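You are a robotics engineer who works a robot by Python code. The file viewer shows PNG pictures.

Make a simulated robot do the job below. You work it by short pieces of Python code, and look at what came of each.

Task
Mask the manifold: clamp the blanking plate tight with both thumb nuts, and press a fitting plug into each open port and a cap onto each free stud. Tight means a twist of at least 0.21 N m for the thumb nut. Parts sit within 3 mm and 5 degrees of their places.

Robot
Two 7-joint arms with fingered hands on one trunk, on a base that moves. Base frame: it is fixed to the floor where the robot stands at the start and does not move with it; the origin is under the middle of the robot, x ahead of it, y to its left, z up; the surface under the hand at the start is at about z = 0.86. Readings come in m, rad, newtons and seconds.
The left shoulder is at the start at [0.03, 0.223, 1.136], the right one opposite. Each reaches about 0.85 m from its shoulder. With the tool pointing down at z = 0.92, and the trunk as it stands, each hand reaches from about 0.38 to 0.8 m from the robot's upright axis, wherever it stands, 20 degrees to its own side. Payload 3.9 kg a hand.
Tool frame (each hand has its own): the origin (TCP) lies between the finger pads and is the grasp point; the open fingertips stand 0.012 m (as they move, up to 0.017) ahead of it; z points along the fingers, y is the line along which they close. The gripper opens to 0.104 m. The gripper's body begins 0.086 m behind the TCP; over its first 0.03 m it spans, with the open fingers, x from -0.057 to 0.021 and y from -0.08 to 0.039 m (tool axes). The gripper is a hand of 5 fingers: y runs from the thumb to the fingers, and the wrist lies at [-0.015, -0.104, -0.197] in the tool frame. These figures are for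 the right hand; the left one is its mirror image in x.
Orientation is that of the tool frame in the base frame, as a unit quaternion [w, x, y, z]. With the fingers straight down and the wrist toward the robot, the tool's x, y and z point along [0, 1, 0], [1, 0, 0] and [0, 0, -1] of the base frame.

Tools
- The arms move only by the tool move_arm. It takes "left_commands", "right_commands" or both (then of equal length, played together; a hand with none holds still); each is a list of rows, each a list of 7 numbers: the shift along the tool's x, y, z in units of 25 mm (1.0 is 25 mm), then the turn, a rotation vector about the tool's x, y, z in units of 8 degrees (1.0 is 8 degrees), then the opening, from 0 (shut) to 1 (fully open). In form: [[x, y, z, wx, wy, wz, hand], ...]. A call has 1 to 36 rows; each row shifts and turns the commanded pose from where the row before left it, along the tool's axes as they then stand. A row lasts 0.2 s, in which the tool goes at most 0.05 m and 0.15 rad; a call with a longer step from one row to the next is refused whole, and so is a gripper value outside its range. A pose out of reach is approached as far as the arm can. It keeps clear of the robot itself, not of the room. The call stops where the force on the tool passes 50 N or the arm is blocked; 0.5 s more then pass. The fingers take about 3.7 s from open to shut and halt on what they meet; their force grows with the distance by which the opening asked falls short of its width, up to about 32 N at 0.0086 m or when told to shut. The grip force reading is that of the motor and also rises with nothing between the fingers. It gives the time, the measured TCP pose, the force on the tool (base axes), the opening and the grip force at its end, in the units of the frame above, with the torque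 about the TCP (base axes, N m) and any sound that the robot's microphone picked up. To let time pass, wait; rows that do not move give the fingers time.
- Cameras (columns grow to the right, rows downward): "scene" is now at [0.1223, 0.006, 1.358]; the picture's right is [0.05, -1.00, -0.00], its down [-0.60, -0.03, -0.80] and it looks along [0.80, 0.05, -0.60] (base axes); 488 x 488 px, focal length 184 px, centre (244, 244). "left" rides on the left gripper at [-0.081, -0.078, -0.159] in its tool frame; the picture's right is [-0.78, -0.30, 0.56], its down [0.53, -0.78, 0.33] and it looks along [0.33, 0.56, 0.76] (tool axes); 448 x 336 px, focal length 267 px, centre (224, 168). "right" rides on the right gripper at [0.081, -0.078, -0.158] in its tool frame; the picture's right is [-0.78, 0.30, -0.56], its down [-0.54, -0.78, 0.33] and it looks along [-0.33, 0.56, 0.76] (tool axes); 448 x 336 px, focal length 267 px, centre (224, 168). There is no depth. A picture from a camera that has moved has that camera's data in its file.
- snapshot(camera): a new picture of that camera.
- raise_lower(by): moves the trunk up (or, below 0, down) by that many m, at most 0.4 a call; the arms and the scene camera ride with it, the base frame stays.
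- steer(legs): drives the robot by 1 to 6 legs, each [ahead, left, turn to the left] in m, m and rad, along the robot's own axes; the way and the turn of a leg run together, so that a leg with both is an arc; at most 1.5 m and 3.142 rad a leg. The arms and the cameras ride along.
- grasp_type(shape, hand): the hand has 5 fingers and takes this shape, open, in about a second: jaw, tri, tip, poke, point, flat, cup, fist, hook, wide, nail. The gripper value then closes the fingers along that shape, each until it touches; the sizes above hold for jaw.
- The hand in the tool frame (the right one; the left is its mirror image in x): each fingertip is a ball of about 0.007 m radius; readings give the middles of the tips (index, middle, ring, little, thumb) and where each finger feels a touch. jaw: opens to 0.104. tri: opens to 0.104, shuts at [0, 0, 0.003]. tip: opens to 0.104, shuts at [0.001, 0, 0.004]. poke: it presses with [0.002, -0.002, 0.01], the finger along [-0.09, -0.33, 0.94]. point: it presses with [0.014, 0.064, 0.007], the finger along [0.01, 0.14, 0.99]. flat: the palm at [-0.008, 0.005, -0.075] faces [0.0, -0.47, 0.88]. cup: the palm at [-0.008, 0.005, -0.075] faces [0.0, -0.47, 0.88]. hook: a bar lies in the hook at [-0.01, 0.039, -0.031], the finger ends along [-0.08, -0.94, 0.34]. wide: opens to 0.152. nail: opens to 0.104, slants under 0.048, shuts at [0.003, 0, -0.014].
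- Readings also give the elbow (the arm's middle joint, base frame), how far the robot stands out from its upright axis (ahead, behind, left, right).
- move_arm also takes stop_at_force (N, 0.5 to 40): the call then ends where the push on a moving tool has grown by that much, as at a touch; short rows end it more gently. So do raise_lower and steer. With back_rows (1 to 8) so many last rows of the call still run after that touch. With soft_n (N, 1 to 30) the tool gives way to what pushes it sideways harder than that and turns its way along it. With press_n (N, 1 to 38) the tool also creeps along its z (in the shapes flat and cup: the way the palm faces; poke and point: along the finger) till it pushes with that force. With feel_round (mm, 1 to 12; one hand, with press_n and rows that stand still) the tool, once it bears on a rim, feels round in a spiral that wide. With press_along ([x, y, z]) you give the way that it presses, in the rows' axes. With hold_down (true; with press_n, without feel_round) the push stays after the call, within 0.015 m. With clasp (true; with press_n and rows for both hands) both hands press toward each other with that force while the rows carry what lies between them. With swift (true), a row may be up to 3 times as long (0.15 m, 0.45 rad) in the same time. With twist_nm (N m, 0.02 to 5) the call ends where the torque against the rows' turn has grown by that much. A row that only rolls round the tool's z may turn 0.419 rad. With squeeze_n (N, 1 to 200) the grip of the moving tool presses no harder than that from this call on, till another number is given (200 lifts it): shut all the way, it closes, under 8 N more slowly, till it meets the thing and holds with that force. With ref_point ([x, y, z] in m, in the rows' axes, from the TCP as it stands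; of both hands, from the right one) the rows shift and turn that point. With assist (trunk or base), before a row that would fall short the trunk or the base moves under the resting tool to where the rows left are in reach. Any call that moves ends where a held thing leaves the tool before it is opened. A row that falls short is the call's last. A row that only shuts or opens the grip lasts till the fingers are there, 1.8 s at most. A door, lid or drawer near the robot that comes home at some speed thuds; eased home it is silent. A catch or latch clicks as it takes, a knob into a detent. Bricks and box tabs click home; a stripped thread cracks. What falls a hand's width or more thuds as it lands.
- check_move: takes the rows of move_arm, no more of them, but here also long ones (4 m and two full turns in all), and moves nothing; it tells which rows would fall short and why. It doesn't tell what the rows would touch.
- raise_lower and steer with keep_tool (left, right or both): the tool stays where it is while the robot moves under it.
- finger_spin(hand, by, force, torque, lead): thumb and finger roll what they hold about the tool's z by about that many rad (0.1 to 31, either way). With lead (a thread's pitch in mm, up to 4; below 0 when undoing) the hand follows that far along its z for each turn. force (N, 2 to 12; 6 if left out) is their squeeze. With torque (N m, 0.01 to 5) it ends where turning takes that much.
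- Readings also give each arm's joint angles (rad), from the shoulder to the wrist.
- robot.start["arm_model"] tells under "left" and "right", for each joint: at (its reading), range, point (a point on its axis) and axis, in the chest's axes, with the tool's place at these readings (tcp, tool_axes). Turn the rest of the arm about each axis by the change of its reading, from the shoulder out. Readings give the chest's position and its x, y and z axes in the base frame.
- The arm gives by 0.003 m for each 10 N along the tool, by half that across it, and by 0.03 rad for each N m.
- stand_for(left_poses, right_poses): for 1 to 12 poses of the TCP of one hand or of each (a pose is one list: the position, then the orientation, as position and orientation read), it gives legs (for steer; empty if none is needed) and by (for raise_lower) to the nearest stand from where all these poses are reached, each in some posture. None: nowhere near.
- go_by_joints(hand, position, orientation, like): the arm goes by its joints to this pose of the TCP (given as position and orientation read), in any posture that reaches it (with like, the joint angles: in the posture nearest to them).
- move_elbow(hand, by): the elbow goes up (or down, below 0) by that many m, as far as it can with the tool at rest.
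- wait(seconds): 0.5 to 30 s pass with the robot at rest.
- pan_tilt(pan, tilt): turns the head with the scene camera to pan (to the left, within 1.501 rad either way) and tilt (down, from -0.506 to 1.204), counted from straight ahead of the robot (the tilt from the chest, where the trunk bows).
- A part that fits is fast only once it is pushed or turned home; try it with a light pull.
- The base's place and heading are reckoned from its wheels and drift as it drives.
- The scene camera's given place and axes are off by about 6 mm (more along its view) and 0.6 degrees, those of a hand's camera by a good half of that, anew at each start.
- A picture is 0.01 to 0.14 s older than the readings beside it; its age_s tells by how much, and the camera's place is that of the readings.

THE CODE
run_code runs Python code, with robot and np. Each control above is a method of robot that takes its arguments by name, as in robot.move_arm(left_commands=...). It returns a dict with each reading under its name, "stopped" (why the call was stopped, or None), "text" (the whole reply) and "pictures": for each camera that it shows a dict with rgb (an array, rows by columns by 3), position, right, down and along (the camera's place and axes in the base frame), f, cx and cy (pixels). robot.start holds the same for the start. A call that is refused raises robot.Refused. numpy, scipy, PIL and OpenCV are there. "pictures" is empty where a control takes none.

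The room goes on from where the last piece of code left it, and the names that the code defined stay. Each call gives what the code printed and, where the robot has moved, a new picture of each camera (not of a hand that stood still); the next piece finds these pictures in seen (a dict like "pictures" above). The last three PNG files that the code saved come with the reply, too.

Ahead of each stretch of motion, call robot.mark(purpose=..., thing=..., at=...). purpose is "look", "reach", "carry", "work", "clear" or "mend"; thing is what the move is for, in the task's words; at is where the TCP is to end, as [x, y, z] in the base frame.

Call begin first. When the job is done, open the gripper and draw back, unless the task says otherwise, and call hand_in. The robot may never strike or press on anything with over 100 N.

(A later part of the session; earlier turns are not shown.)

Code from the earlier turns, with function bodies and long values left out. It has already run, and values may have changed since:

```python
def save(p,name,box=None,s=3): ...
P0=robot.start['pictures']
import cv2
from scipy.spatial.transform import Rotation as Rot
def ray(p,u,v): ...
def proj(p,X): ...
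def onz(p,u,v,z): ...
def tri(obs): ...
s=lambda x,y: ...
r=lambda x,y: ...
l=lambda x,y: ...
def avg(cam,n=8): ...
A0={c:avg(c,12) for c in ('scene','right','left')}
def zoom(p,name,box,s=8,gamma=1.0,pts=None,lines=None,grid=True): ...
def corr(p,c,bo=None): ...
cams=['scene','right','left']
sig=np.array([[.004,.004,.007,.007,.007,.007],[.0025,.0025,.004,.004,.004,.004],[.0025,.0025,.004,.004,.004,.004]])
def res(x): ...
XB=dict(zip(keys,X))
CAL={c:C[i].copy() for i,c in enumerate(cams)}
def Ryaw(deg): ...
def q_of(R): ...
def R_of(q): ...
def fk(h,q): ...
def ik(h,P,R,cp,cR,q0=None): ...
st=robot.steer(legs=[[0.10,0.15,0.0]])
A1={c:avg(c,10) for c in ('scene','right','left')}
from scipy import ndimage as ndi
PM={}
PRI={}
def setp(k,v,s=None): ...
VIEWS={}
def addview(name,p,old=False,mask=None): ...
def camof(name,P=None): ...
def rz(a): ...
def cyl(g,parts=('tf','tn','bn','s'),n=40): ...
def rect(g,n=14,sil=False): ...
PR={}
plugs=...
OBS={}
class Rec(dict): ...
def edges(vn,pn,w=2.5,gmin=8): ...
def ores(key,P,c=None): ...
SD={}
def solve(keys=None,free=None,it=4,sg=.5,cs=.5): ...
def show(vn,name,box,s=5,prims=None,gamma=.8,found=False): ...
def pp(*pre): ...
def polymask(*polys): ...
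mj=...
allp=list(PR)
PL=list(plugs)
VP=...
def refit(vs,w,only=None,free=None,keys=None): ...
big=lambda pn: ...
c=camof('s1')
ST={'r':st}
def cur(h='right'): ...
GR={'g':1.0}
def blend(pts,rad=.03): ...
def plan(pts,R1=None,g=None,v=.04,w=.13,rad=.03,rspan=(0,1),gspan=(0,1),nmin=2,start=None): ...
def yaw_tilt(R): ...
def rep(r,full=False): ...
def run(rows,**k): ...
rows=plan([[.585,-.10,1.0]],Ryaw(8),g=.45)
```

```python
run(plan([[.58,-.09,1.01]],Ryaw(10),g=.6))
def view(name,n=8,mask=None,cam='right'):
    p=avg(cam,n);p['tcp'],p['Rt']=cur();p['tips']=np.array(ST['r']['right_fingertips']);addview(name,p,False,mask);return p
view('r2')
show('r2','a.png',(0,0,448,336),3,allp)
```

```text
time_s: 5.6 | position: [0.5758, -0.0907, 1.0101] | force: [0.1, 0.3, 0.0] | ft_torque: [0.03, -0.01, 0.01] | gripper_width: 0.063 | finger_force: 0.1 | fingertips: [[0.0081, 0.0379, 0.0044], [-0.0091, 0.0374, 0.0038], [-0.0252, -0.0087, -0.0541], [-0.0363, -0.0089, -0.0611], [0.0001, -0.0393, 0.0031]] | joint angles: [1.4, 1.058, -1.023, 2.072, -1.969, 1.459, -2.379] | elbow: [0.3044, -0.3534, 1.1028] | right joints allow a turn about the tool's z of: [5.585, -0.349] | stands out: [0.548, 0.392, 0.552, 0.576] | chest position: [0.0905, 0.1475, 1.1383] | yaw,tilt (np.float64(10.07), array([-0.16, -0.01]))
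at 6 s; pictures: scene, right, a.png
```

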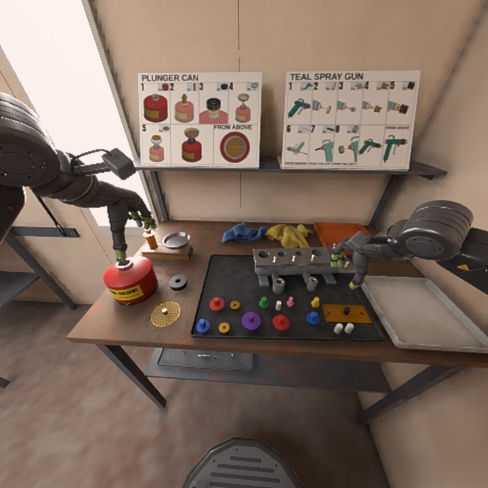

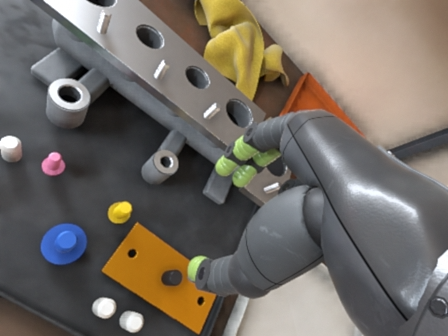

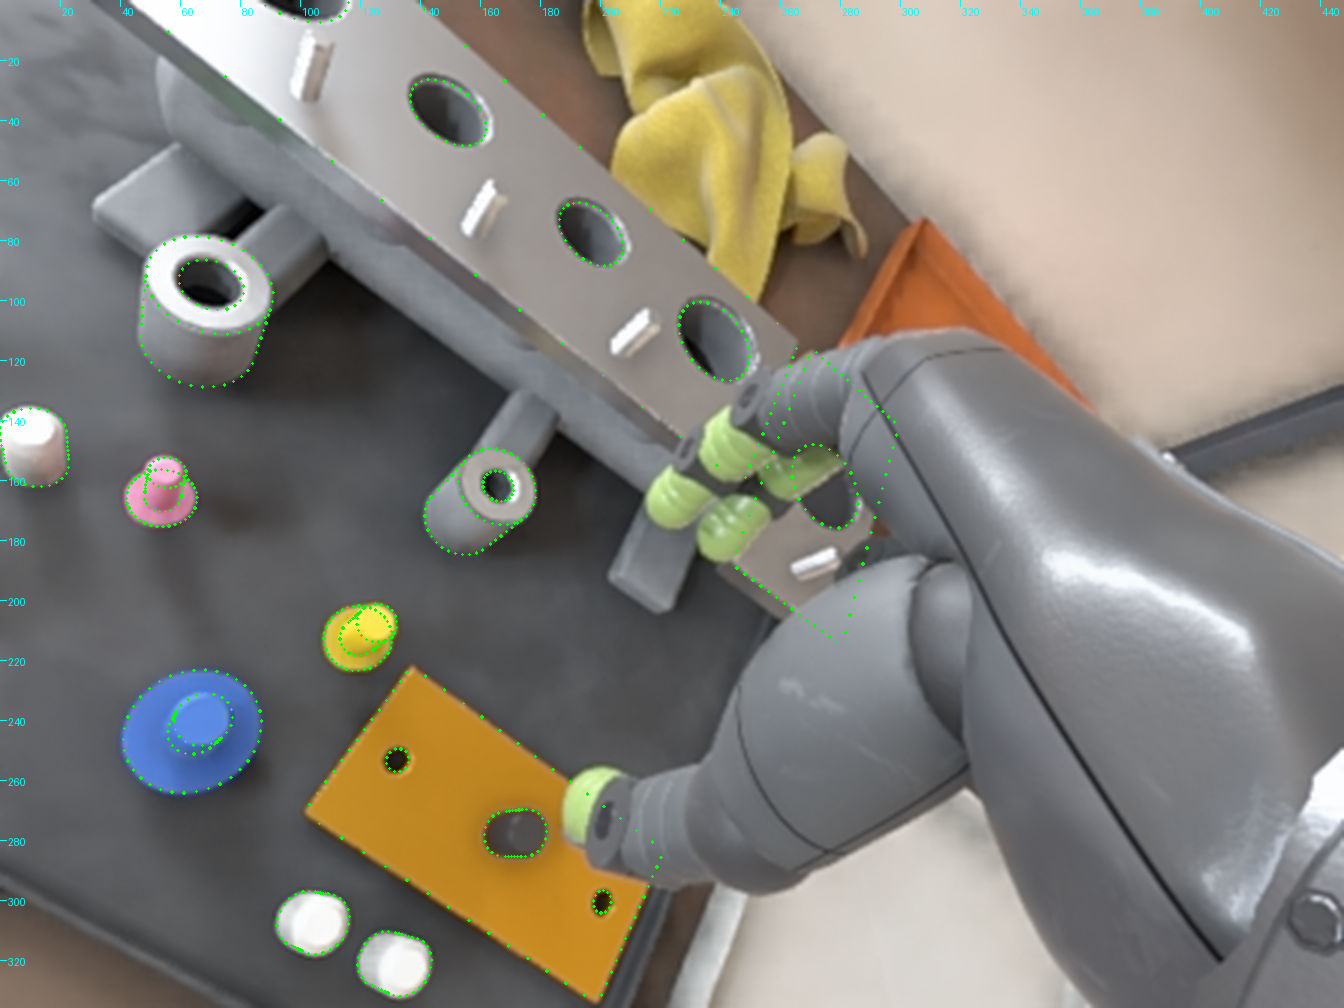

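```python
VIEWS['r2']['mask']=polymask([(212,160),(245,120),(320,105),(448,180),(448,336),(360,336),(322,268),(255,300),(195,295),(185,265),(195,252),(235,248),(250,205),(285,180),(275,160),(240,190)])
VP['r2']=['top','p2','p3','p4','b1','b2','b1i','b2i','plate','hole1','hole2','knob','pinkF','pinkS','yellowF','yellowS','blueRF','blueRS','capA','capB','capC']
for w in (2,1.5): print(refit(['r2'],w))
pp('right','r2','pl.','kn','m.','cap','b2','b1')
K=np.array([PM['pl.x'],PM['pl.y'],PM['pl.z']])
run(plan([K+[0,0,.06],K+[0,0,.04]],Ryaw(15),g=.36))
view('r3')
show('r3','a.png',(0,0,448,336),3,allp)
```

```text
0.14899845910302212
0.14794091518055785
right.c0=0.9(1.6)  right.c1=1.3(1.5)  right.c2=2.2(2.0)  right.c3=-1.4(1.6)  right.c4=-4.2(1.7)  right.c5=3.4(1.9)
r2.v0=-0.1(0.3)  r2.v1=-0.1(0.3)  r2.v2=0.2(0.3)  r2.v3=0.3(0.9)  r2.v4=-0.1(0.8)  r2.v5=0.3(0.8)
pl.x=554.7(1.7)  pl.y=-127.3(1.5)  pl.z=875.3(2.1)  pl.a=-1541.6(2.8)  pl.hx=62.8(0.2)  pl.hy=28.9(0.1)  pl.s=47.5(0.2)  pl.r=4.0(0.1)  pl.t=3.0(0.0)
kn.r=7.6(0.1)  kn.h=19.7(0.6)
m.x=704.5(1.6)  m.y=22.7(1.5)  m.z=962.3(2.0)  m.a=120.5(2.6)  m.hx=41.5(0.1)  m.hy=125.3(0.3)
cap.z=894.8(2.0)  cap.h=24.8(0.4)  cap.r=7.7(0.0)  capA.x=500.9(1.7)  capA.y=-86.9(1.5)  capB.x=503.7(1.7)  capB.y=-115.7(1.5)  capC.x=561.6(1.7)  capC.y=68.0(1.5)
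b2.x=635.6(1.6)  b2.y=-42.5(1.5)  b2.r=5.8(0.1)  b2.ro=14.5(0.1)
b1.x=622.5(1.7)  b1.y=65.6(1.5)  b1.r=8.9(0.1)  b1.ro=17.4(0.1)
time_s: 6.9 | position: [0.5573, -0.1289, 0.9168] | force: [-0.3, 0.3, 0.7] | ft_torque: [0.01, 0.01, -0.02] | gripper_width: 0.0377 | finger_force: 0.0 | fingertips: [[0.0094, 0.0256, 0.0036], [-0.0094, 0.0264, 0.0039], [-0.0255, -0.0069, -0.0557], [-0.0368, -0.0077, -0.0619], [-0.0002, -0.0263, 0.003]] | joint angles: [1.152, 1.253, -1.079, 2.128, -2.056, 1.131, -2.498] | elbow: [0.2423, -0.381, 1.087] | right joints allow a turn about the tool's z of: [5.76, -0.349] | stands out: [0.52, 0.392, 0.552, 0.602] | chest position: [0.0904, 0.1473, 1.1383] | yaw,tilt (np.float64(14.95), array([-0.02,  0.16]))
at 7 s; pictures: scene, right, a.png
```

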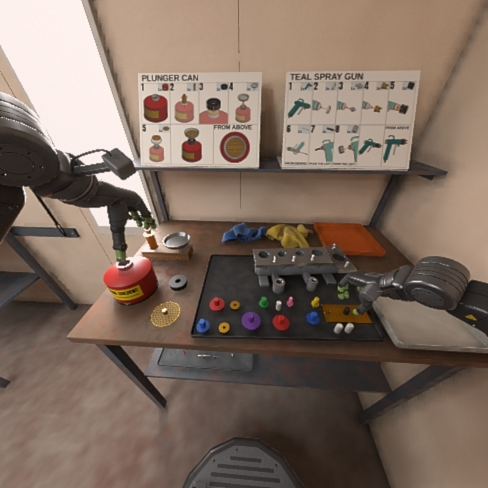

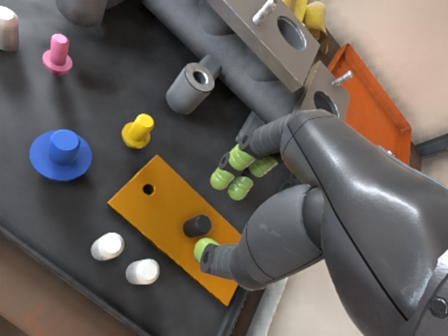

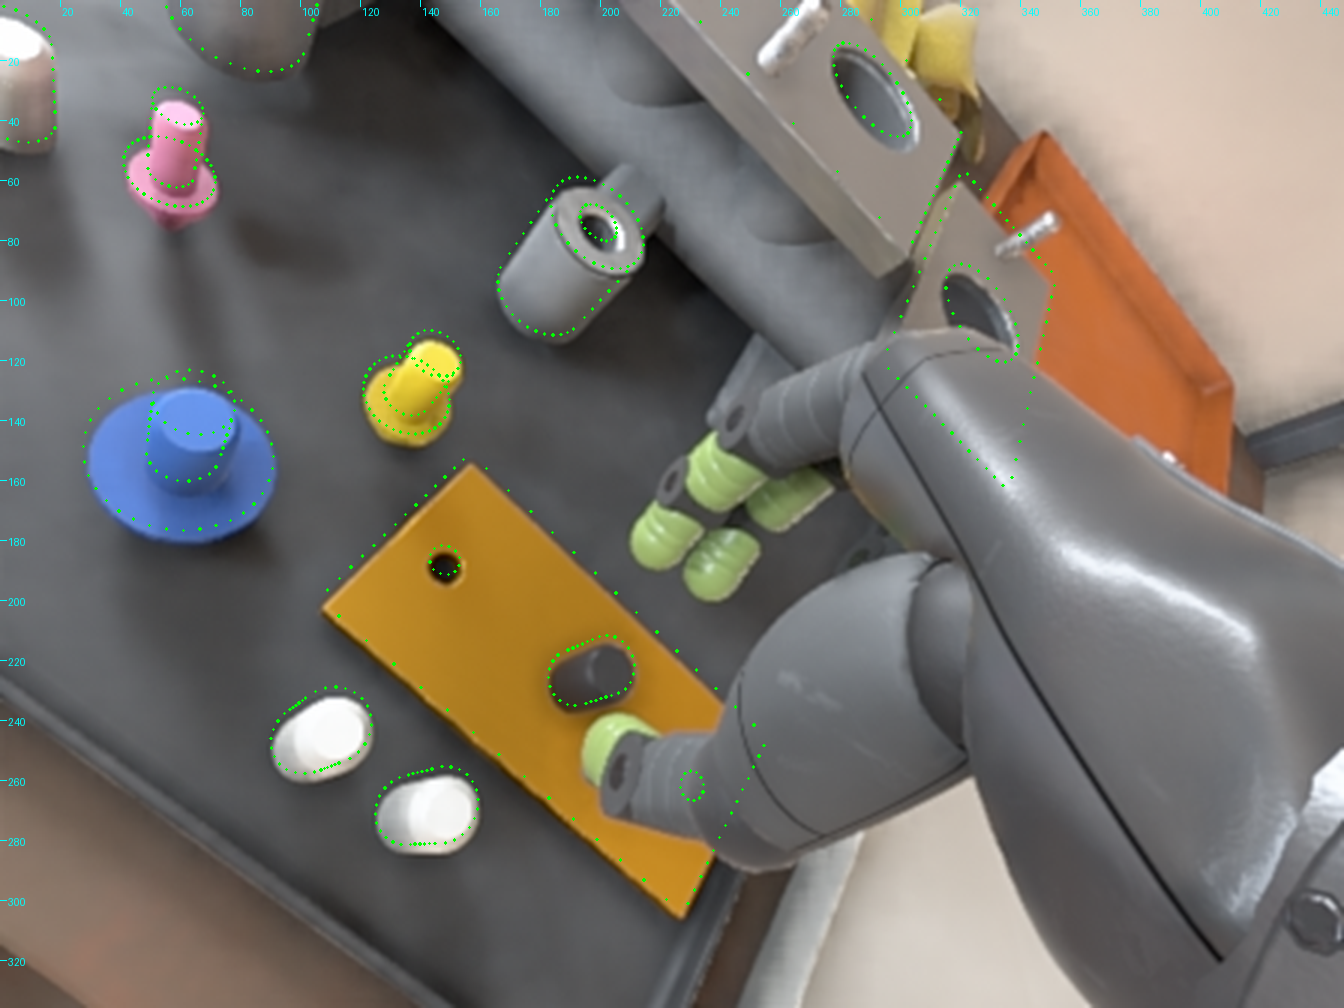

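```python
for v in ('r2','r3'):
    p=VIEWS[v]['p'];print(v,p['Rt'].T@(p['position']-p['tcp']),p['Rt'].T@p['right'],p['Rt'].T@p['along'])
p=P0['right'];Rt=R_of(robot.start['right_orientation']);print(Rt.T@(p['position']-robot.start['right_position']),Rt.T@p['right'],Rt.T@p['along'])
p=A1['right'];Rt=R_of(st['right_orientation']);print(Rt.T@(p['position']-st['right_position']),Rt.T@p['right'],Rt.T@p['along'])
p=ST['r']['pictures']['right'];t_,Rt=cur();print('reply',Rt.T@(p['position']-t_),Rt.T@p['right'],Rt.T@p['along'])
sn=robot.snapshot(camera='right');p=sn['pictures']['right'];print('now',Rt.T@(p['position']-t_),Rt.T@p['right'],Rt.T@p['along'],sn['text'])
print(ST['r']['right_position'],ST['r']['right_orientation'],ST['r']['robot x, y, heading'])
print(robot.check_move(right_commands=[[0,0,0,0,0,0,.36]])['text'])
```

```text
r2 [ 0.081  -0.0773 -0.1608] [-0.7764  0.2962 -0.5564] [-0.3327  0.5573  0.7608]
r3 [ 0.082  -0.0794 -0.1591] [-0.7751  0.2955 -0.5585] [-0.336   0.5558  0.7604]
[ 0.0817 -0.0784 -0.1576] [-0.775   0.2956 -0.5585] [-0.3356  0.5564  0.7601]
[ 0.0808 -0.0798 -0.1606] [-0.7759  0.2961 -0.5571] [-0.3347  0.5554  0.7613]
Traceback (most recent call last):
  File "code13", line 6, in <module>
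    p=ST['r']['pictures']['right'];t_,Rt=cur();print('reply',Rt.T@(p['position']-t_),Rt.T@p['right'],Rt.T@p['along'])
      ~~~~~~~~~~~~~~~~~~~^^^^^^^^^
KeyError: 'right'
at 7 s; pictures: none, as the robot has not moved
```

```python
def addview(name,p,old=False,mask=None):
    VIEWS[name]=dict(p=p,old=old,mask=mask,sp=[ndi.spline_filter(np.asarray(p['rgb'],float)[...,k],3) for k in range(3)])
    for j in range(6): setp(f'{name}.v{j}',0,.001 if j<3 else .002)
for v in VIEWS:
    for j in range(6): PRI[f'{v}.v{j}']=(0,.001 if j<3 else .002)
VIEWS['r3']['mask']=polymask([(207,175),(235,135),(280,110),(320,105),(448,180),(448,336),(360,336),(322,268),(255,295),(200,275),(190,245),(200,234),(235,240),(250,205),(285,180),(275,170),(240,204)])
VP['r3']=['top','p4','b2','b2i','plate','hole1','knob','pinkF','pinkS','yellowF','yellowS','blueRF','blueRS','capA','capB','flange','flport']
def nudge(v,du,dv):
    PM[v+'.v3']+=dv/267;PM[v+'.v4']-=du/267
nudge('r3',0.5,3)
def vfit(v,ws=(3,2,1.5)):
    for w in ws:
        for pn in VP[v]:
            if w<=2 or big(pn): edges(v,pn,w)
        e=solve([k for k in OBS if k[0]==v],lambda n:n.startswith(v+'.'))
    return e
print(vfit('r3'))
for w in (1.5,1.5): print(refit(list(VP),w))
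pp('right','r0','r1','r2','r3','pl.','kn','m.','f.','cap','b2','b1','pink','yellow')
def tipcircles(v,r=.007):
    p=VIEWS[v]['p'];c=camof(v);out=[]
    for t_ in p['tips'][[0,1,4]]:
        X=p['tcp']+p['Rt']@t_;th=np.linspace(0,6.28,30)[:,None]
        out+=list(proj(c,X+r*(np.cos(th)*c['right']+np.sin(th)*c['down'])))
    return out
MOUNT=dict(position=np.array([.0812,-.0782,-.1585]),right=np.array([-.7756,.2959,-.5576]),along=np.array([-.3348,.5562,.7607]),f=267.1,cx=224.,cy=168.)
MOUNT['down']=np.cross(MOUNT['along'],MOUNT['right'])
def mcam(P=None):
    P=PM if P is None else P
    return corr(MOUNT,np.array([P[f'right.c{j}'] for j in range(6)]))
def tipc(v,r=.007):
    c=mcam();out=[]
    for t_ in VIEWS[v]['p']['tips'][[0,1,4]]:
        th=np.linspace(0,6.28,30)[:,None];out+=list(proj(c,t_+r*(np.cos(th)*c['right']+np.sin(th)*c['down'])))
    return out
zoom(VIEWS['r3']['p'],'a.png',(170,140,290,290),7,.8,tipc('r3'))
show('r3','b.png',(20,10,240,190),6)
```

```text
0.24794348787930207
0.14979058615510543
0.13361936670985158
right.c0=0.6(1.6)  right.c1=0.7(1.6)  right.c2=1.8(2.1)  right.c3=-2.1(1.9)  right.c4=-3.0(1.7)  right.c5=2.1(2.1)
r0.v0=0.4(0.8)  r0.v1=-0.4(0.8)  r0.v2=-0.4(0.7)  r0.v3=-0.2(1.5)  r0.v4=-1.2(1.5)  r0.v5=-0.4(1.4)
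r1.v0=-0.4(0.7)  r1.v1=0.4(0.8)  r1.v2=0.2(0.7)  r1.v3=-0.1(1.5)  r1.v4=0.4(1.5)  r1.v5=0.4(1.2)
r2.v0=0.1(0.6)  r2.v1=0.9(0.6)  r2.v2=0.7(0.5)  r2.v3=-0.4(1.3)  r2.v4=-0.4(1.4)  r2.v5=0.8(1.1)
r3.v0=-0.0(0.6)  r3.v1=-0.8(0.8)  r3.v2=-0.5(0.6)  r3.v3=0.2(1.4)  r3.v4=0.4(1.4)  r3.v5=-0.2(1.2)
pl.x=554.7(1.9)  pl.y=-128.7(1.8)  pl.z=873.3(2.3)  pl.a=-1541.8(2.9)  pl.hx=63.2(0.3)  pl.hy=29.1(0.1)  pl.s=47.9(0.2)  pl.r=4.2(0.1)  pl.t=3.0(0.0)
kn.r=7.6(0.1)  kn.h=19.8(0.4)
m.x=705.2(1.9)  m.y=22.4(1.7)  m.z=960.8(2.1)  m.a=121.3(2.9)  m.hx=41.7(0.2)  m.hy=125.9(0.5)
f.x=735.1(2.0)  f.y=-151.1(1.9)  f.z=937.5(2.2)  f.hx=65.0(0.4)  f.hy=30.5(0.2)  f.r=19.8(0.2)
cap.z=892.7(2.2)  cap.h=24.7(0.4)  cap.r=7.8(0.0)  capA.x=500.6(1.8)  capA.y=-88.0(1.7)  capB.x=503.4(1.9)  capB.y=-117.1(1.8)  capC.x=561.6(1.8)  capC.y=67.8(1.6)
b2.x=636.0(1.9)  b2.y=-43.3(1.7)  b2.r=5.9(0.1)  b2.ro=14.6(0.1)
b1.x=622.9(1.8)  b1.y=65.4(1.6)  b1.r=9.0(0.1)  b1.ro=17.5(0.1)
pink.x=572.1(1.8)  pink.y=33.0(1.6)  pink.zt=905.2(2.2)  pink.zf=884.2(2.2)  pink.rf=9.4(0.1)  pink.rs=5.0(0.1)
yellow.x=575.3(1.8)  yellow.y=-43.0(1.7)  yellow.zt=905.0(2.2)  yellow.zf=883.0(2.3)  yellow.rf=11.2(0.1)  yellow.rs=6.4(0.1)
at 7 s; pictures: a.png, b.png
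```

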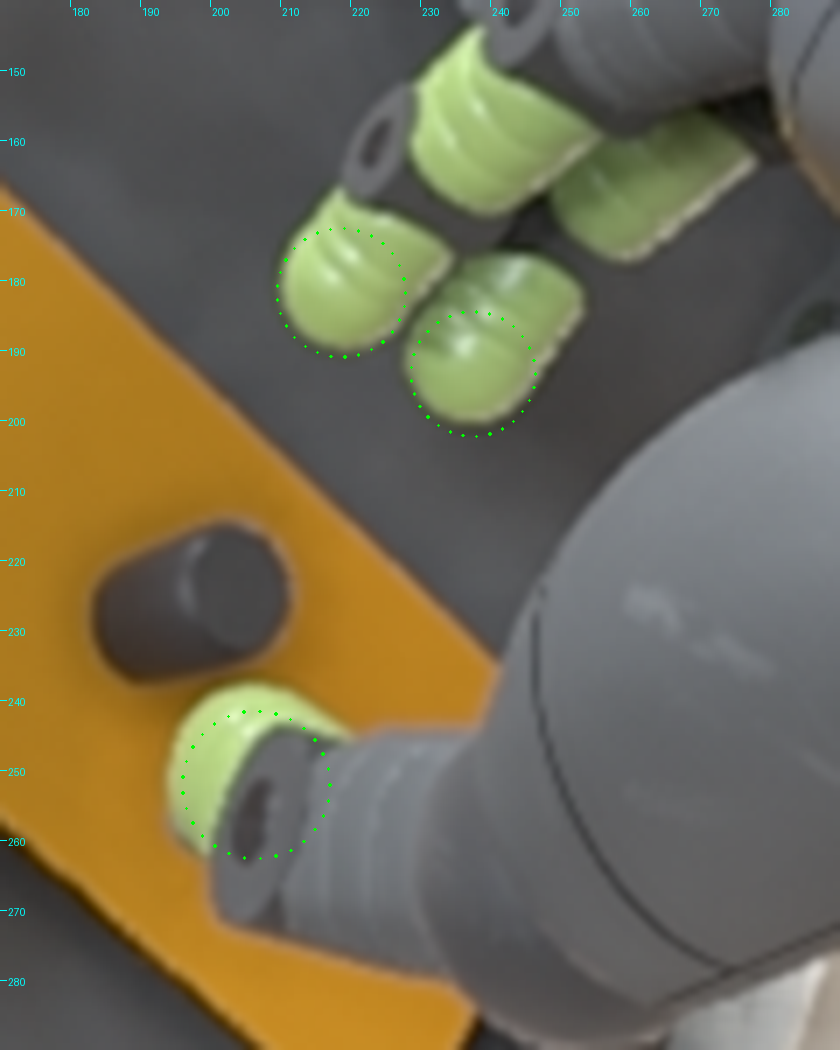

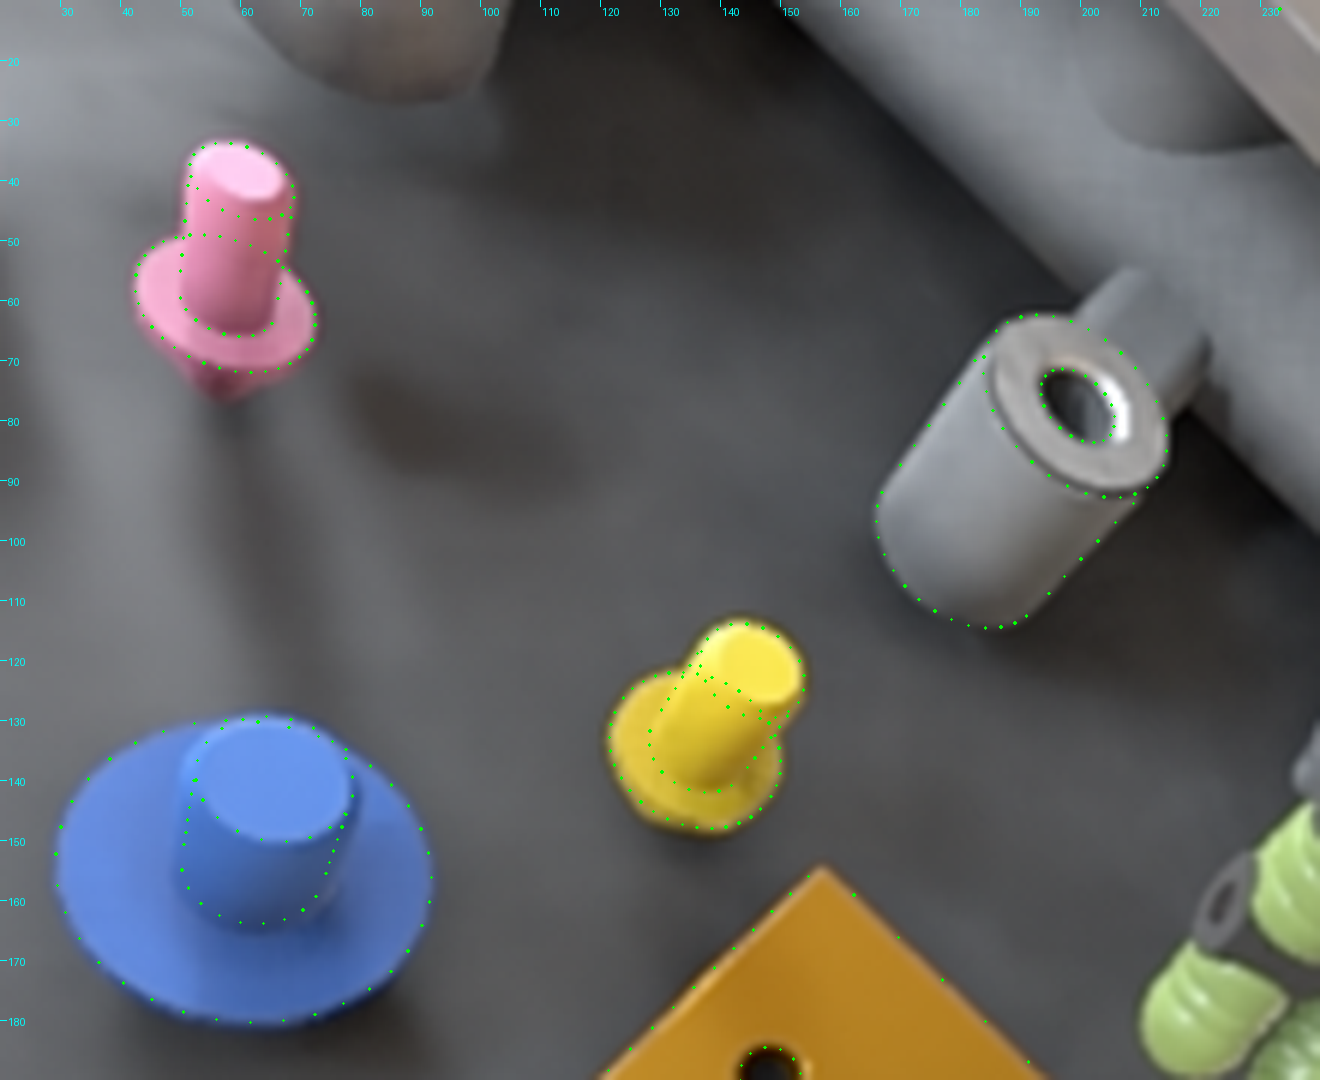

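```python
def toolview(name,src,mask=None):
    p=dict(MOUNT);p['rgb']=VIEWS[src]['p']['rgb'];p['cam']='right'
    VIEWS[name]=dict(p=p,old=False,mask=mask if mask is not None else VIEWS[src]['mask'],sp=VIEWS[src]['sp'])
    for j in range(6): setp(f'{name}.v{j}',0,1e-6)
def ptobs(vn,key,f,uv,s=.5):
    uv=np.atleast_2d(np.array(uv,float));n=len(uv)
    ff=lambda P:np.repeat(np.atleast_2d(f(P)),2,0)
    rec=Rec(PM);ff(rec);camof(vn,rec)
    OBS[(vn,key)]=dict(f=ff,ok=np.ones(2*n,bool),e=np.repeat(uv,2,0),n=np.tile(np.eye(2),(n,1)),w=np.ones(2*n)*.5/s,dep=rec.used)
toolview('T3','r3')
ptobs('T3','tips',lambda P:VIEWS['r3']['p']['tips'][[0,1,4]],[(219,180.3),(237,191.2),(206.3,250.3)],.6)
PM['right.c1']+=.001
for v in ('r0','r1','r2','r3'): PM[v+'.v1']-=.001
print(solve(it=6))
def vpose(v):
    c=camof(v);m=mcam();Mw=np.stack([c['right'],c['down'],c['along']],1);Mt=np.stack([m['right'],m['down'],m['along']],1)
    R=Mw@Mt.T;return c['position']-R@m['position'],R
pp('right','pl.')
for v in ('r1','r2','r3'): print(v,vpose(v)[0],yaw_tilt(vpose(v)[1]),VIEWS[v]['p'].get('tcp'))
print('asked',np.array([.58,-.09,1.01])-[.6572,.0288,1.1417],'seen',vpose('r2')[0]-vpose('r1')[0])
print('asked',K+[0,0,.04]-VIEWS['r2']['p']['tcp'],'seen',vpose('r3')[0]-vpose('r2')[0])
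print(robot.check_move(right_commands=[[0,0,0,0,0,0,.36]])['text'])
t_,Rt=cur();print([t_+Rt@x for x in VIEWS['r3']['p']['tips']])
```

```text
0.1344853990980763
right.c0=0.8(0.4)  right.c1=1.9(0.5)  right.c2=1.5(1.4)  right.c3=-2.4(1.9)  right.c4=-2.8(1.6)  right.c5=2.3(2.1)
pl.x=553.8(1.0)  pl.y=-129.5(1.0)  pl.z=873.1(1.8)  pl.a=-1542.1(2.9)  pl.hx=63.3(0.2)  pl.hy=29.1(0.1)  pl.s=47.9(0.2)  pl.r=4.2(0.1)  pl.t=3.0(0.0)
r1 [0.6551 0.0283 1.1434] (np.float64(0.2), array([-0.11, -0.07])) None
r2 [ 0.5767 -0.091   1.0114] (np.float64(10.09), array([-0.15,  0.14])) [ 0.5758 -0.0907  1.0101]
r3 [ 0.556  -0.1279  0.9181] (np.float64(14.93), array([0.  , 0.08])) [ 0.5573 -0.1289  0.9168]
asked [-0.0772 -0.1188 -0.1317] seen [-0.0784 -0.1193 -0.132 ]
asked [-0.0211 -0.0366 -0.0948] seen [-0.0207 -0.0369 -0.0933]
every row is in reach
right fingertips at the last pose, as now bent (base frame): [[0.578, -0.112, 0.913], [0.584, -0.13, 0.913], [0.556, -0.154, 0.973], [0.558, -0.165, 0.979], [0.532, -0.134, 0.914]]
[array([ 0.5796, -0.1132,  0.9132]), array([ 0.5852, -0.1312,  0.9129]), array([ 0.5572, -0.1555,  0.9724]), array([ 0.5594, -0.1666,  0.9786]), array([ 0.5319, -0.1359,  0.9138])]
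at 7 s; pictures: scene
```

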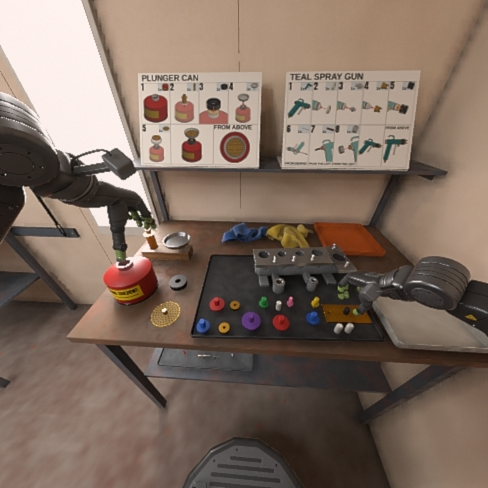

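```python
EST={'p':vpose('r3')}
def adv(pose,rows):
    p,R=pose
    for r_ in rows:
        p=p+R@(np.array(r_[:3])*.025);R=R@Rot.from_rotvec(np.radians(np.array(r_[3:6])*8)).as_matrix()
    return p,R
def go(pts,R1=None,g=None,kw={},extra=0,**k):
    rows=plan(pts,R1,g,start=EST['p'],**k);rows+=[[0,0,0,0,0,0,rows[-1][6]]]*extra
    r=run(rows,**kw)
    EST['p']=adv(EST['p'],rows) if not r['stopped'] and 'press_n' not in kw else cur()
    print('  est',EST['p'][0],'read-est mm',np.round((cur()[0]-EST['p'][0])*1000,1));return r
def grip(g,n=1,**k): return run([[0,0,0,0,0,0,g]]*n,**k)
K=np.array([PM['pl.x'],PM['pl.y'],PM['pl.z']]);Rg=Ryaw(15)
G=K-Rg[:,1]*.002+[0,0,.0145]
go([G+[0,0,.016],G],Rg,v=.012,kw=dict(stop_at_force=5))
grip(0,2,squeeze_n=15)
view('r4');zoom(VIEWS['r4']['p'],'a.png',(90,100,310,300),5,.8,tipc('r4'))
```

```text
time_s: 8.5 | position: [0.5536, -0.1303, 0.8879] | force: [0.1, 0.7, 0.6] | ft_torque: [-0.03, -0.02, 0.02] | gripper_width: 0.0362 | finger_force: 0.0 | fingertips: [[0.0087, 0.0256, 0.0039], [-0.0089, 0.0259, 0.0039], [-0.0248, -0.0071, -0.0557], [-0.0368, -0.0077, -0.0619], [-0.0002, -0.0263, 0.003]] | joint angles: [1.086, 1.258, -1.11, 2.126, -2.129, 1.061, -2.475] | elbow: [0.2373, -0.3794, 1.0799] | right joints allow a turn about the tool's z of: [5.76, -0.349] | stands out: [0.517, 0.392, 0.552, 0.602] | chest position: [0.0903, 0.1472, 1.1383] | yaw,tilt (np.float64(14.95), array([-0.02,  0.16]))
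  est [ 0.5519 -0.13    0.8876] read-est mm [ 1.7 -0.3  0.3]
time_s: 10.9 | position: [0.5537, -0.1304, 0.8879] | force: [0.6, 0.8, 0.5] | mean force: [-0.1, 0.06, 0.16] | ft_torque: [0.03, 0.0, -0.02] | gripper_width: 0.0065 | finger_force: 11.9 | fingertips: [[0.0084, 0.0079, 0.0044], [-0.0081, 0.0127, 0.0038], [-0.0238, -0.0069, -0.0621], [-0.0361, -0.0082, -0.0678], [0.0, -0.0108, 0.0031]] | touch: [[0.0048, 0.0051, 0.0033], [-0.0056, 0.009, 0.0045], -, -, [-0.0014, -0.0057, 0.0019]] | joint angles: [1.086, 1.258, -1.108, 2.126, -2.129, 1.061, -2.475] | elbow: [0.2373, -0.3794, 1.0799] | right joints allow a turn about the tool's z of: [5.76, -0.349] | stands out: [0.508, 0.392, 0.552, 0.602] | chest position: [0.0903, 0.1472, 1.1383] | yaw,tilt (np.float64(14.95), array([-0.02,  0.16]))
at 11 s; pictures: scene, right, a.png
```

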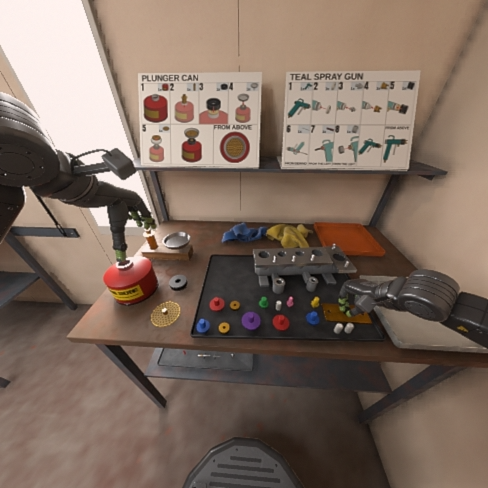

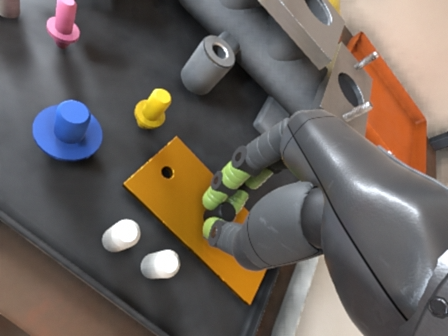

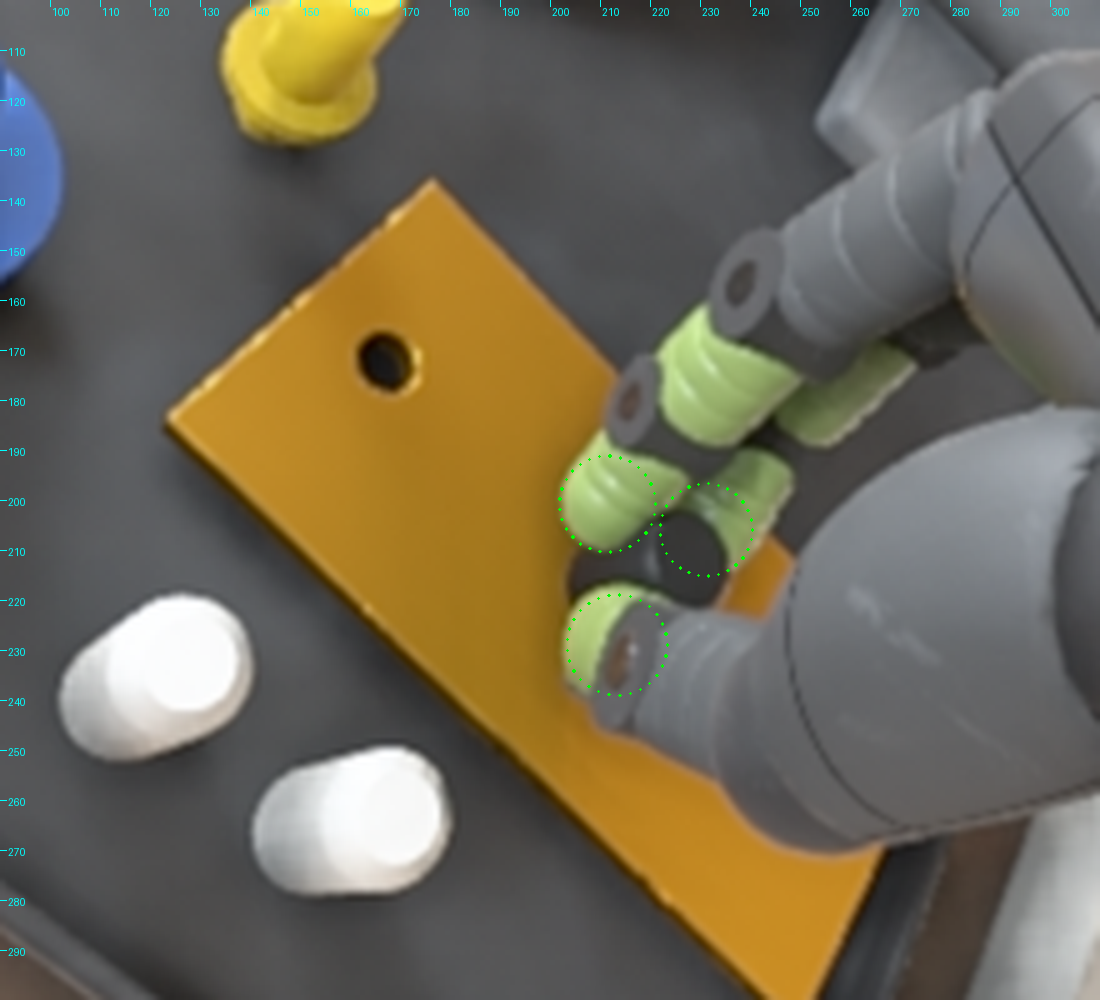

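```python
mclosed=polymask([(199,195),(220,163),(235,143),(280,112),(320,105),(448,180),(448,336),(360,336),(322,268),(255,275),(205,248),(199,230)])
VIEWS['r4']['mask']=mclosed
VP['r4']=['top','b2','b2i','pinkF','pinkS','yellowF','yellowS','blueRF','blueRS','capA','capB','flange','flport']
def seed(v,pose):
    # start the view's offsets at a known tool pose
    p=VIEWS[v]['p'];m=mcam();M=np.stack([p['right'],p['down'],p['along']],1);U,_,Vt=np.linalg.svd(M);M=U@Vt
    pos=pose[0]+pose[1]@m['position'];Mw=pose[1]@np.stack([m['right'],m['down'],m['along']],1)
    cc=np.r_[M.T@(pos-p['position']),Rot.from_matrix(M.T@Mw).as_rotvec()]
    for j in range(6): PM[f'{v}.v{j}']=cc[j]-PM[f'right.c{j}']
seed('r4',EST['p']);print(vfit('r4'))
setp('fs.r',.003,.001);setp('fs.h',.02,.005)
for k,sg in (('fsN',-1),('fsF',1)):
    setp(k+'.u',sg*.0478,.001);setp(k+'.w',0,.001)
    PR[k]=cyl(lambda P,k=k:(*(rz(P['m.a'])@[P[k+'.u'],P[k+'.w'],0]+[P['f.x'],P['f.y'],0])[:2],P['f.z'],P['f.z']+P['fs.h'],P['fs.r']),('tf','bn','s'),16)
def held(P,k): return Rot.from_rotvec([P[k+'.rx'],P[k+'.ry'],0]).as_matrix()@np.diag([1.,-1,-1]),np.array([P[k+'.x'],P[k+'.y'],P[k+'.z']])
def newheld(k,pos,tilt=.03):
    for a,x in zip('xyz',pos): setp(f'{k}.{a}',x,.003)
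    setp(k+'.rx',0,tilt);setp(k+'.ry',0,tilt)
def heldplate(k,pos,a):
    newheld(k,pos);setp(k+'.a',a,.2)
    PR[k]=rect(lambda P:(0,0,0,P[k+'.a'],P['pl.hx'],P['pl.hy'],0,*held(P,k)),20)
    PR[k+'h']=cyl(lambda P:(-P['pl.s']*np.cos(P[k+'.a']),-P['pl.s']*np.sin(P[k+'.a']),0,0,P['pl.r'],*held(P,k)),('tf','tn'),16)
t_,Rt=vpose('r4');print(t_,EST['p'][0])
pos=Rt.T@(K-t_);d=np.diag([1.,-1,-1])@Rt.T@[np.cos(PM['pl.a']),np.sin(PM['pl.a']),0];a=np.arctan2(d[1],d[0]);print(pos,a)
heldplate('h4',pos,a);toolview('T4','r4');VP['T4']=['h4','h4h']
def hfit(v,k,ws=(7,5,3,2,1.5)):
    for w in ws:
        for pn in VP[v]: edges(v,pn,w)
        e=solve([q for q in OBS if q[0]==v],lambda n:n.startswith(k+'.'))
    return e
print(hfit('T4','h4'));pp('h4')
show('T4','a.png',(100,110,300,320),5)
show('r4','b.png',(290,20,400,140),9,['flange','flport','fsN','fsF'])
show('r0','c.png',(165,110,235,205),11,['flange','flport','fsN','fsF'])
```

```text
0.20604806820268226
[ 0.5529 -0.1291  0.8887] [ 0.5519 -0.13    0.8876]
[-0.0006  0.0008  0.0156] 2.911360682804985
0.11728412597963978
h4.x=-1.8(0.1)  h4.y=1.6(0.3)  h4.z=15.3(0.4)  h4.rx=-2.3(7.8)  h4.ry=-2.3(10.9)  h4.a=2872.2(3.9)
at 11 s; pictures: a.png, b.png, c.png
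```

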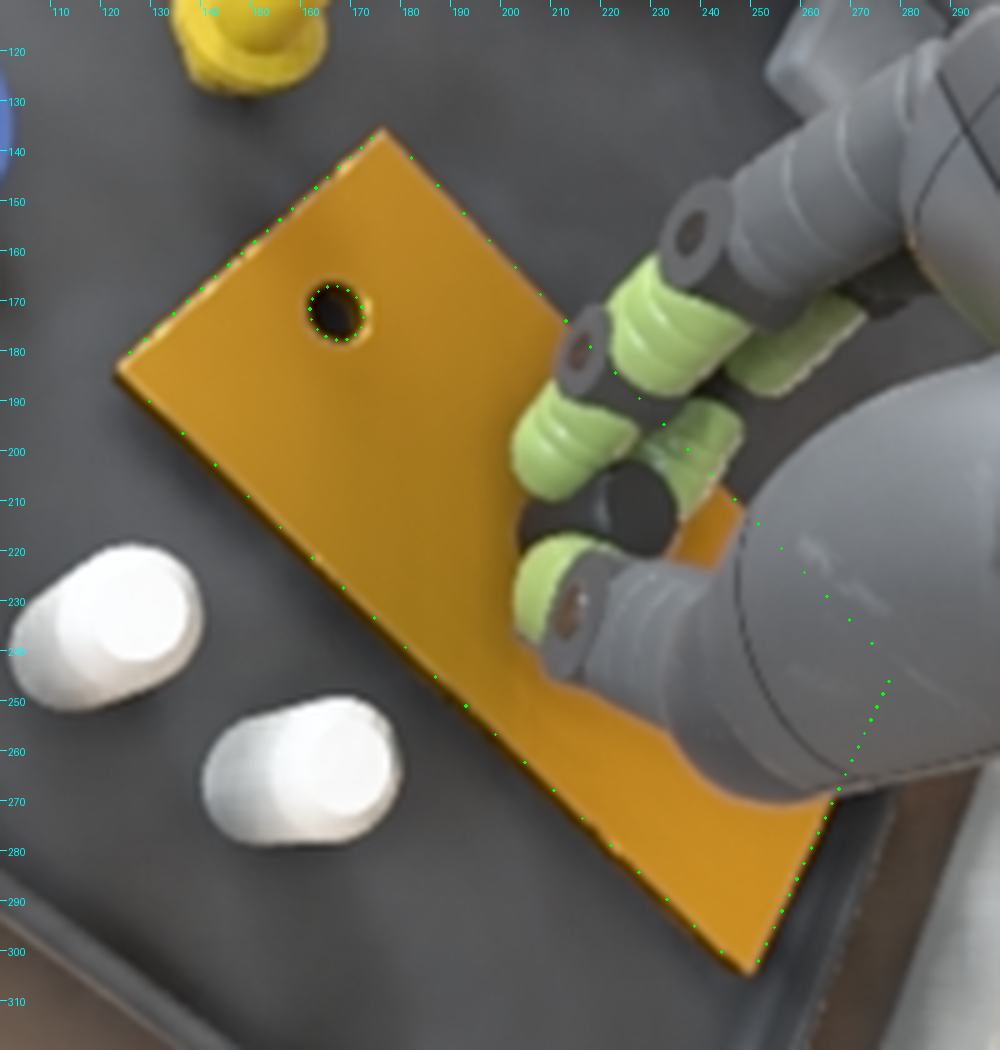

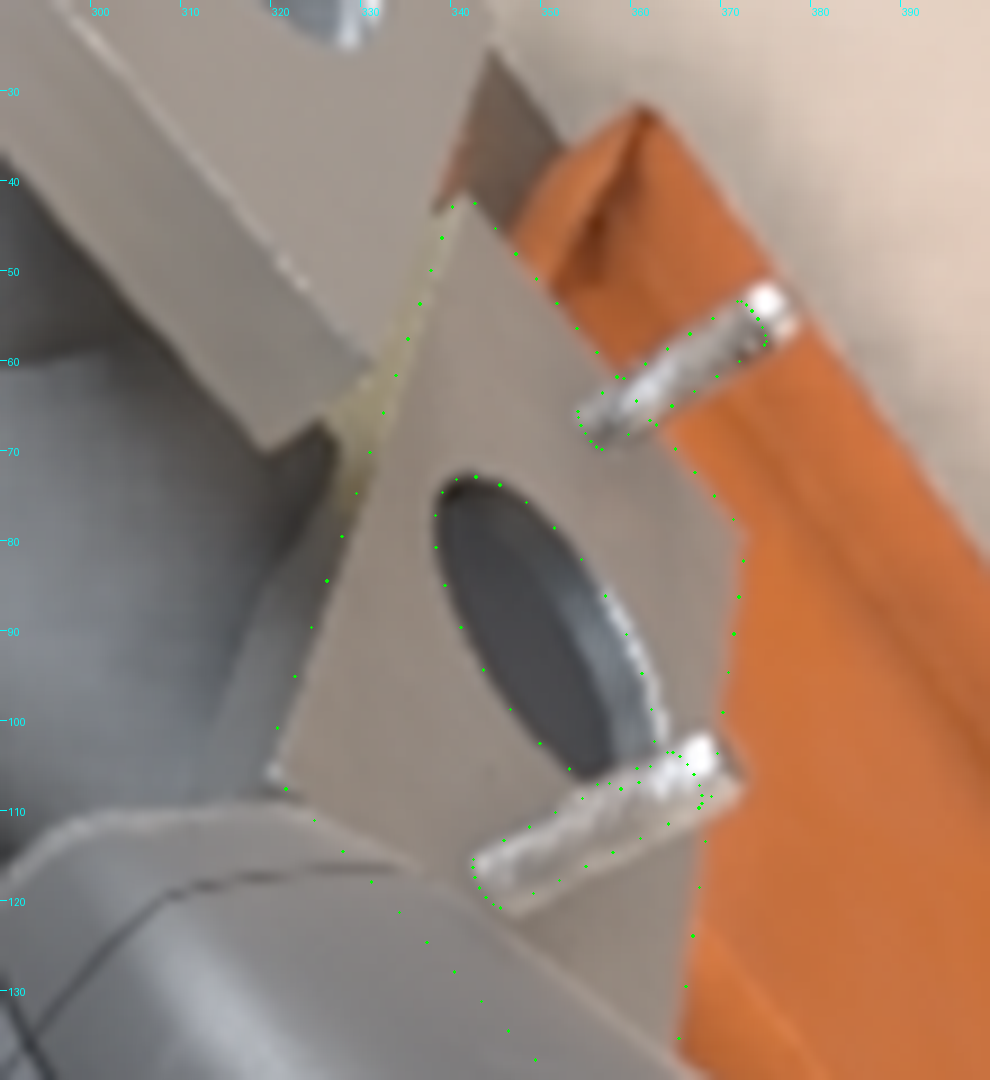

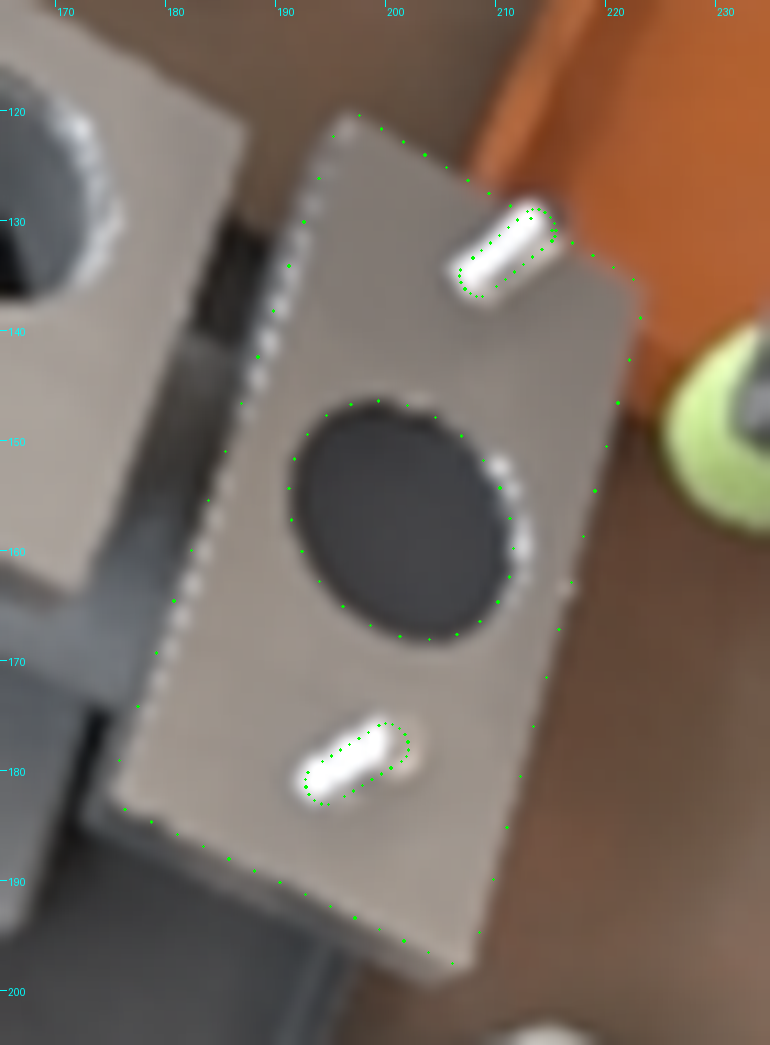

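```python
PM['fs.h']=.023;PM['fs.r']=.0036
VP['r4']+=['fsN','fsF'];VP['r3']+=['fsF']
for w in (1.5,1.2): print(refit(['r3','r4'],w))
pp('f.','fs','m.','right','h4','pl.')
def plate_goal(k,lift):
    Rh,th=held(PM,k);Rp=Rh@rz(PM[k+'.a']);Rw=rz(PM['m.a']-np.pi)@Rp.T
    return np.array([PM['f.x'],PM['f.y'],PM['f.z']+.004+lift])-Rw@th,Rw
Gp,Rp_=plate_goal('h4',.034);print(Gp,yaw_tilt(Rp_))
EST['p']=vpose('r4');p0=EST['p'][0]
pts=[p0+[0,0,.07],[.61,-.145,1.005],Gp+[-.01,0,.012],Gp]
rows=plan(pts,Rp_,0,start=EST['p'],rspan=(.2,.95),v=.025);GR['g']=0
print(len(rows),robot.check_move(right_commands=rows)['text'])
robot.mark(purpose='carry',thing='blanking plate',at=[float(x) for x in Gp-[0,0,.034]])
go(pts,Rp_,0,rspan=(.2,.95),v=.025)
view('r5',mask=mclosed);seed('r5',EST['p']);toolview('T5','r5')
show('r5','a.png',(0,0,448,336),3,allp+['fsN','fsF']);show('T5','b.png',(100,110,300,320),5,['h4','h4h'])
```

```text
0.1427827651569751
0.14573060141132582
f.x=734.3(1.1)  f.y=-152.2(0.9)  f.z=937.1(1.4)  f.hx=65.1(0.3)  f.hy=30.3(0.2)  f.r=20.0(0.1)
fs.r=3.5(0.1)  fs.h=22.6(0.2)  fsN.u=-47.9(0.5)  fsN.w=-0.6(0.3)  fsF.u=48.0(0.5)  fsF.w=-0.4(0.2)
m.x=704.4(1.0)  m.y=21.6(0.8)  m.z=960.4(1.3)  m.a=121.4(2.7)  m.hx=41.7(0.2)  m.hy=126.0(0.4)
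right.c0=0.7(0.4)  right.c1=1.7(0.5)  right.c2=1.3(1.3)  right.c3=-2.8(1.7)  right.c4=-2.1(1.5)  right.c5=2.1(2.0)
h4.x=-1.8(0.6)  h4.y=1.6(0.7)  h4.z=15.2(1.2)  h4.rx=-1.8(8.4)  h4.ry=-2.4(11.1)  h4.a=2872.0(4.6)
pl.x=553.6(0.9)  pl.y=-129.5(0.8)  pl.z=873.0(1.4)  pl.a=-1542.4(2.8)  pl.hx=63.3(0.2)  pl.hy=29.1(0.1)  pl.s=48.0(0.2)  pl.r=4.3(0.1)  pl.t=3.0(0.0)
[ 0.7353 -0.1501  0.9904] (np.float64(-67.6), array([0.09, 0.15]))
17 every row is in reach
right fingertips at the last pose, as now bent (base frame): [[0.746, -0.154, 0.985], [0.732, -0.165, 0.985], [0.71, -0.153, 1.051], [0.698, -0.157, 1.057], [0.731, -0.14, 0.986]]
time_s: 14.7 | position: [0.7343, -0.1497, 0.99] | force: [0.3, 0.2, -1.2] | ft_torque: [-0.02, 0.0, -0.01] | gripper_width: 0.0065 | finger_force: 15.1 | fingertips: [[0.009, 0.0066, 0.0045], [-0.0101, 0.0136, 0.0029], [-0.0251, -0.0035, -0.0665], [-0.0369, -0.0057, -0.071], [0.0001, -0.0099, 0.0034]] | touch: [[0.0045, 0.0058, 0.0042], [-0.0084, 0.0085, 0.0035], -, -, [-0.0003, -0.0051, 0.003]] | joint angles: [1.663, 0.524, -1.426, 1.155, -2.269, 1.826, -1.471] | elbow: [0.4245, -0.2204, 1.1423] | right joints allow a turn about the tool's z of: [0.698, -1.396] | stands out: [0.671, 0.392, 0.553, 0.441] | chest position: [0.0919, 0.1487, 1.137] | yaw,tilt (np.float64(-67.16), array([0.22, 0.05]))
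  est [ 0.7353 -0.1501  0.9904] read-est mm [-1.   0.4 -0.4]
at 15 s; pictures: scene, right, a.png, b.png
```

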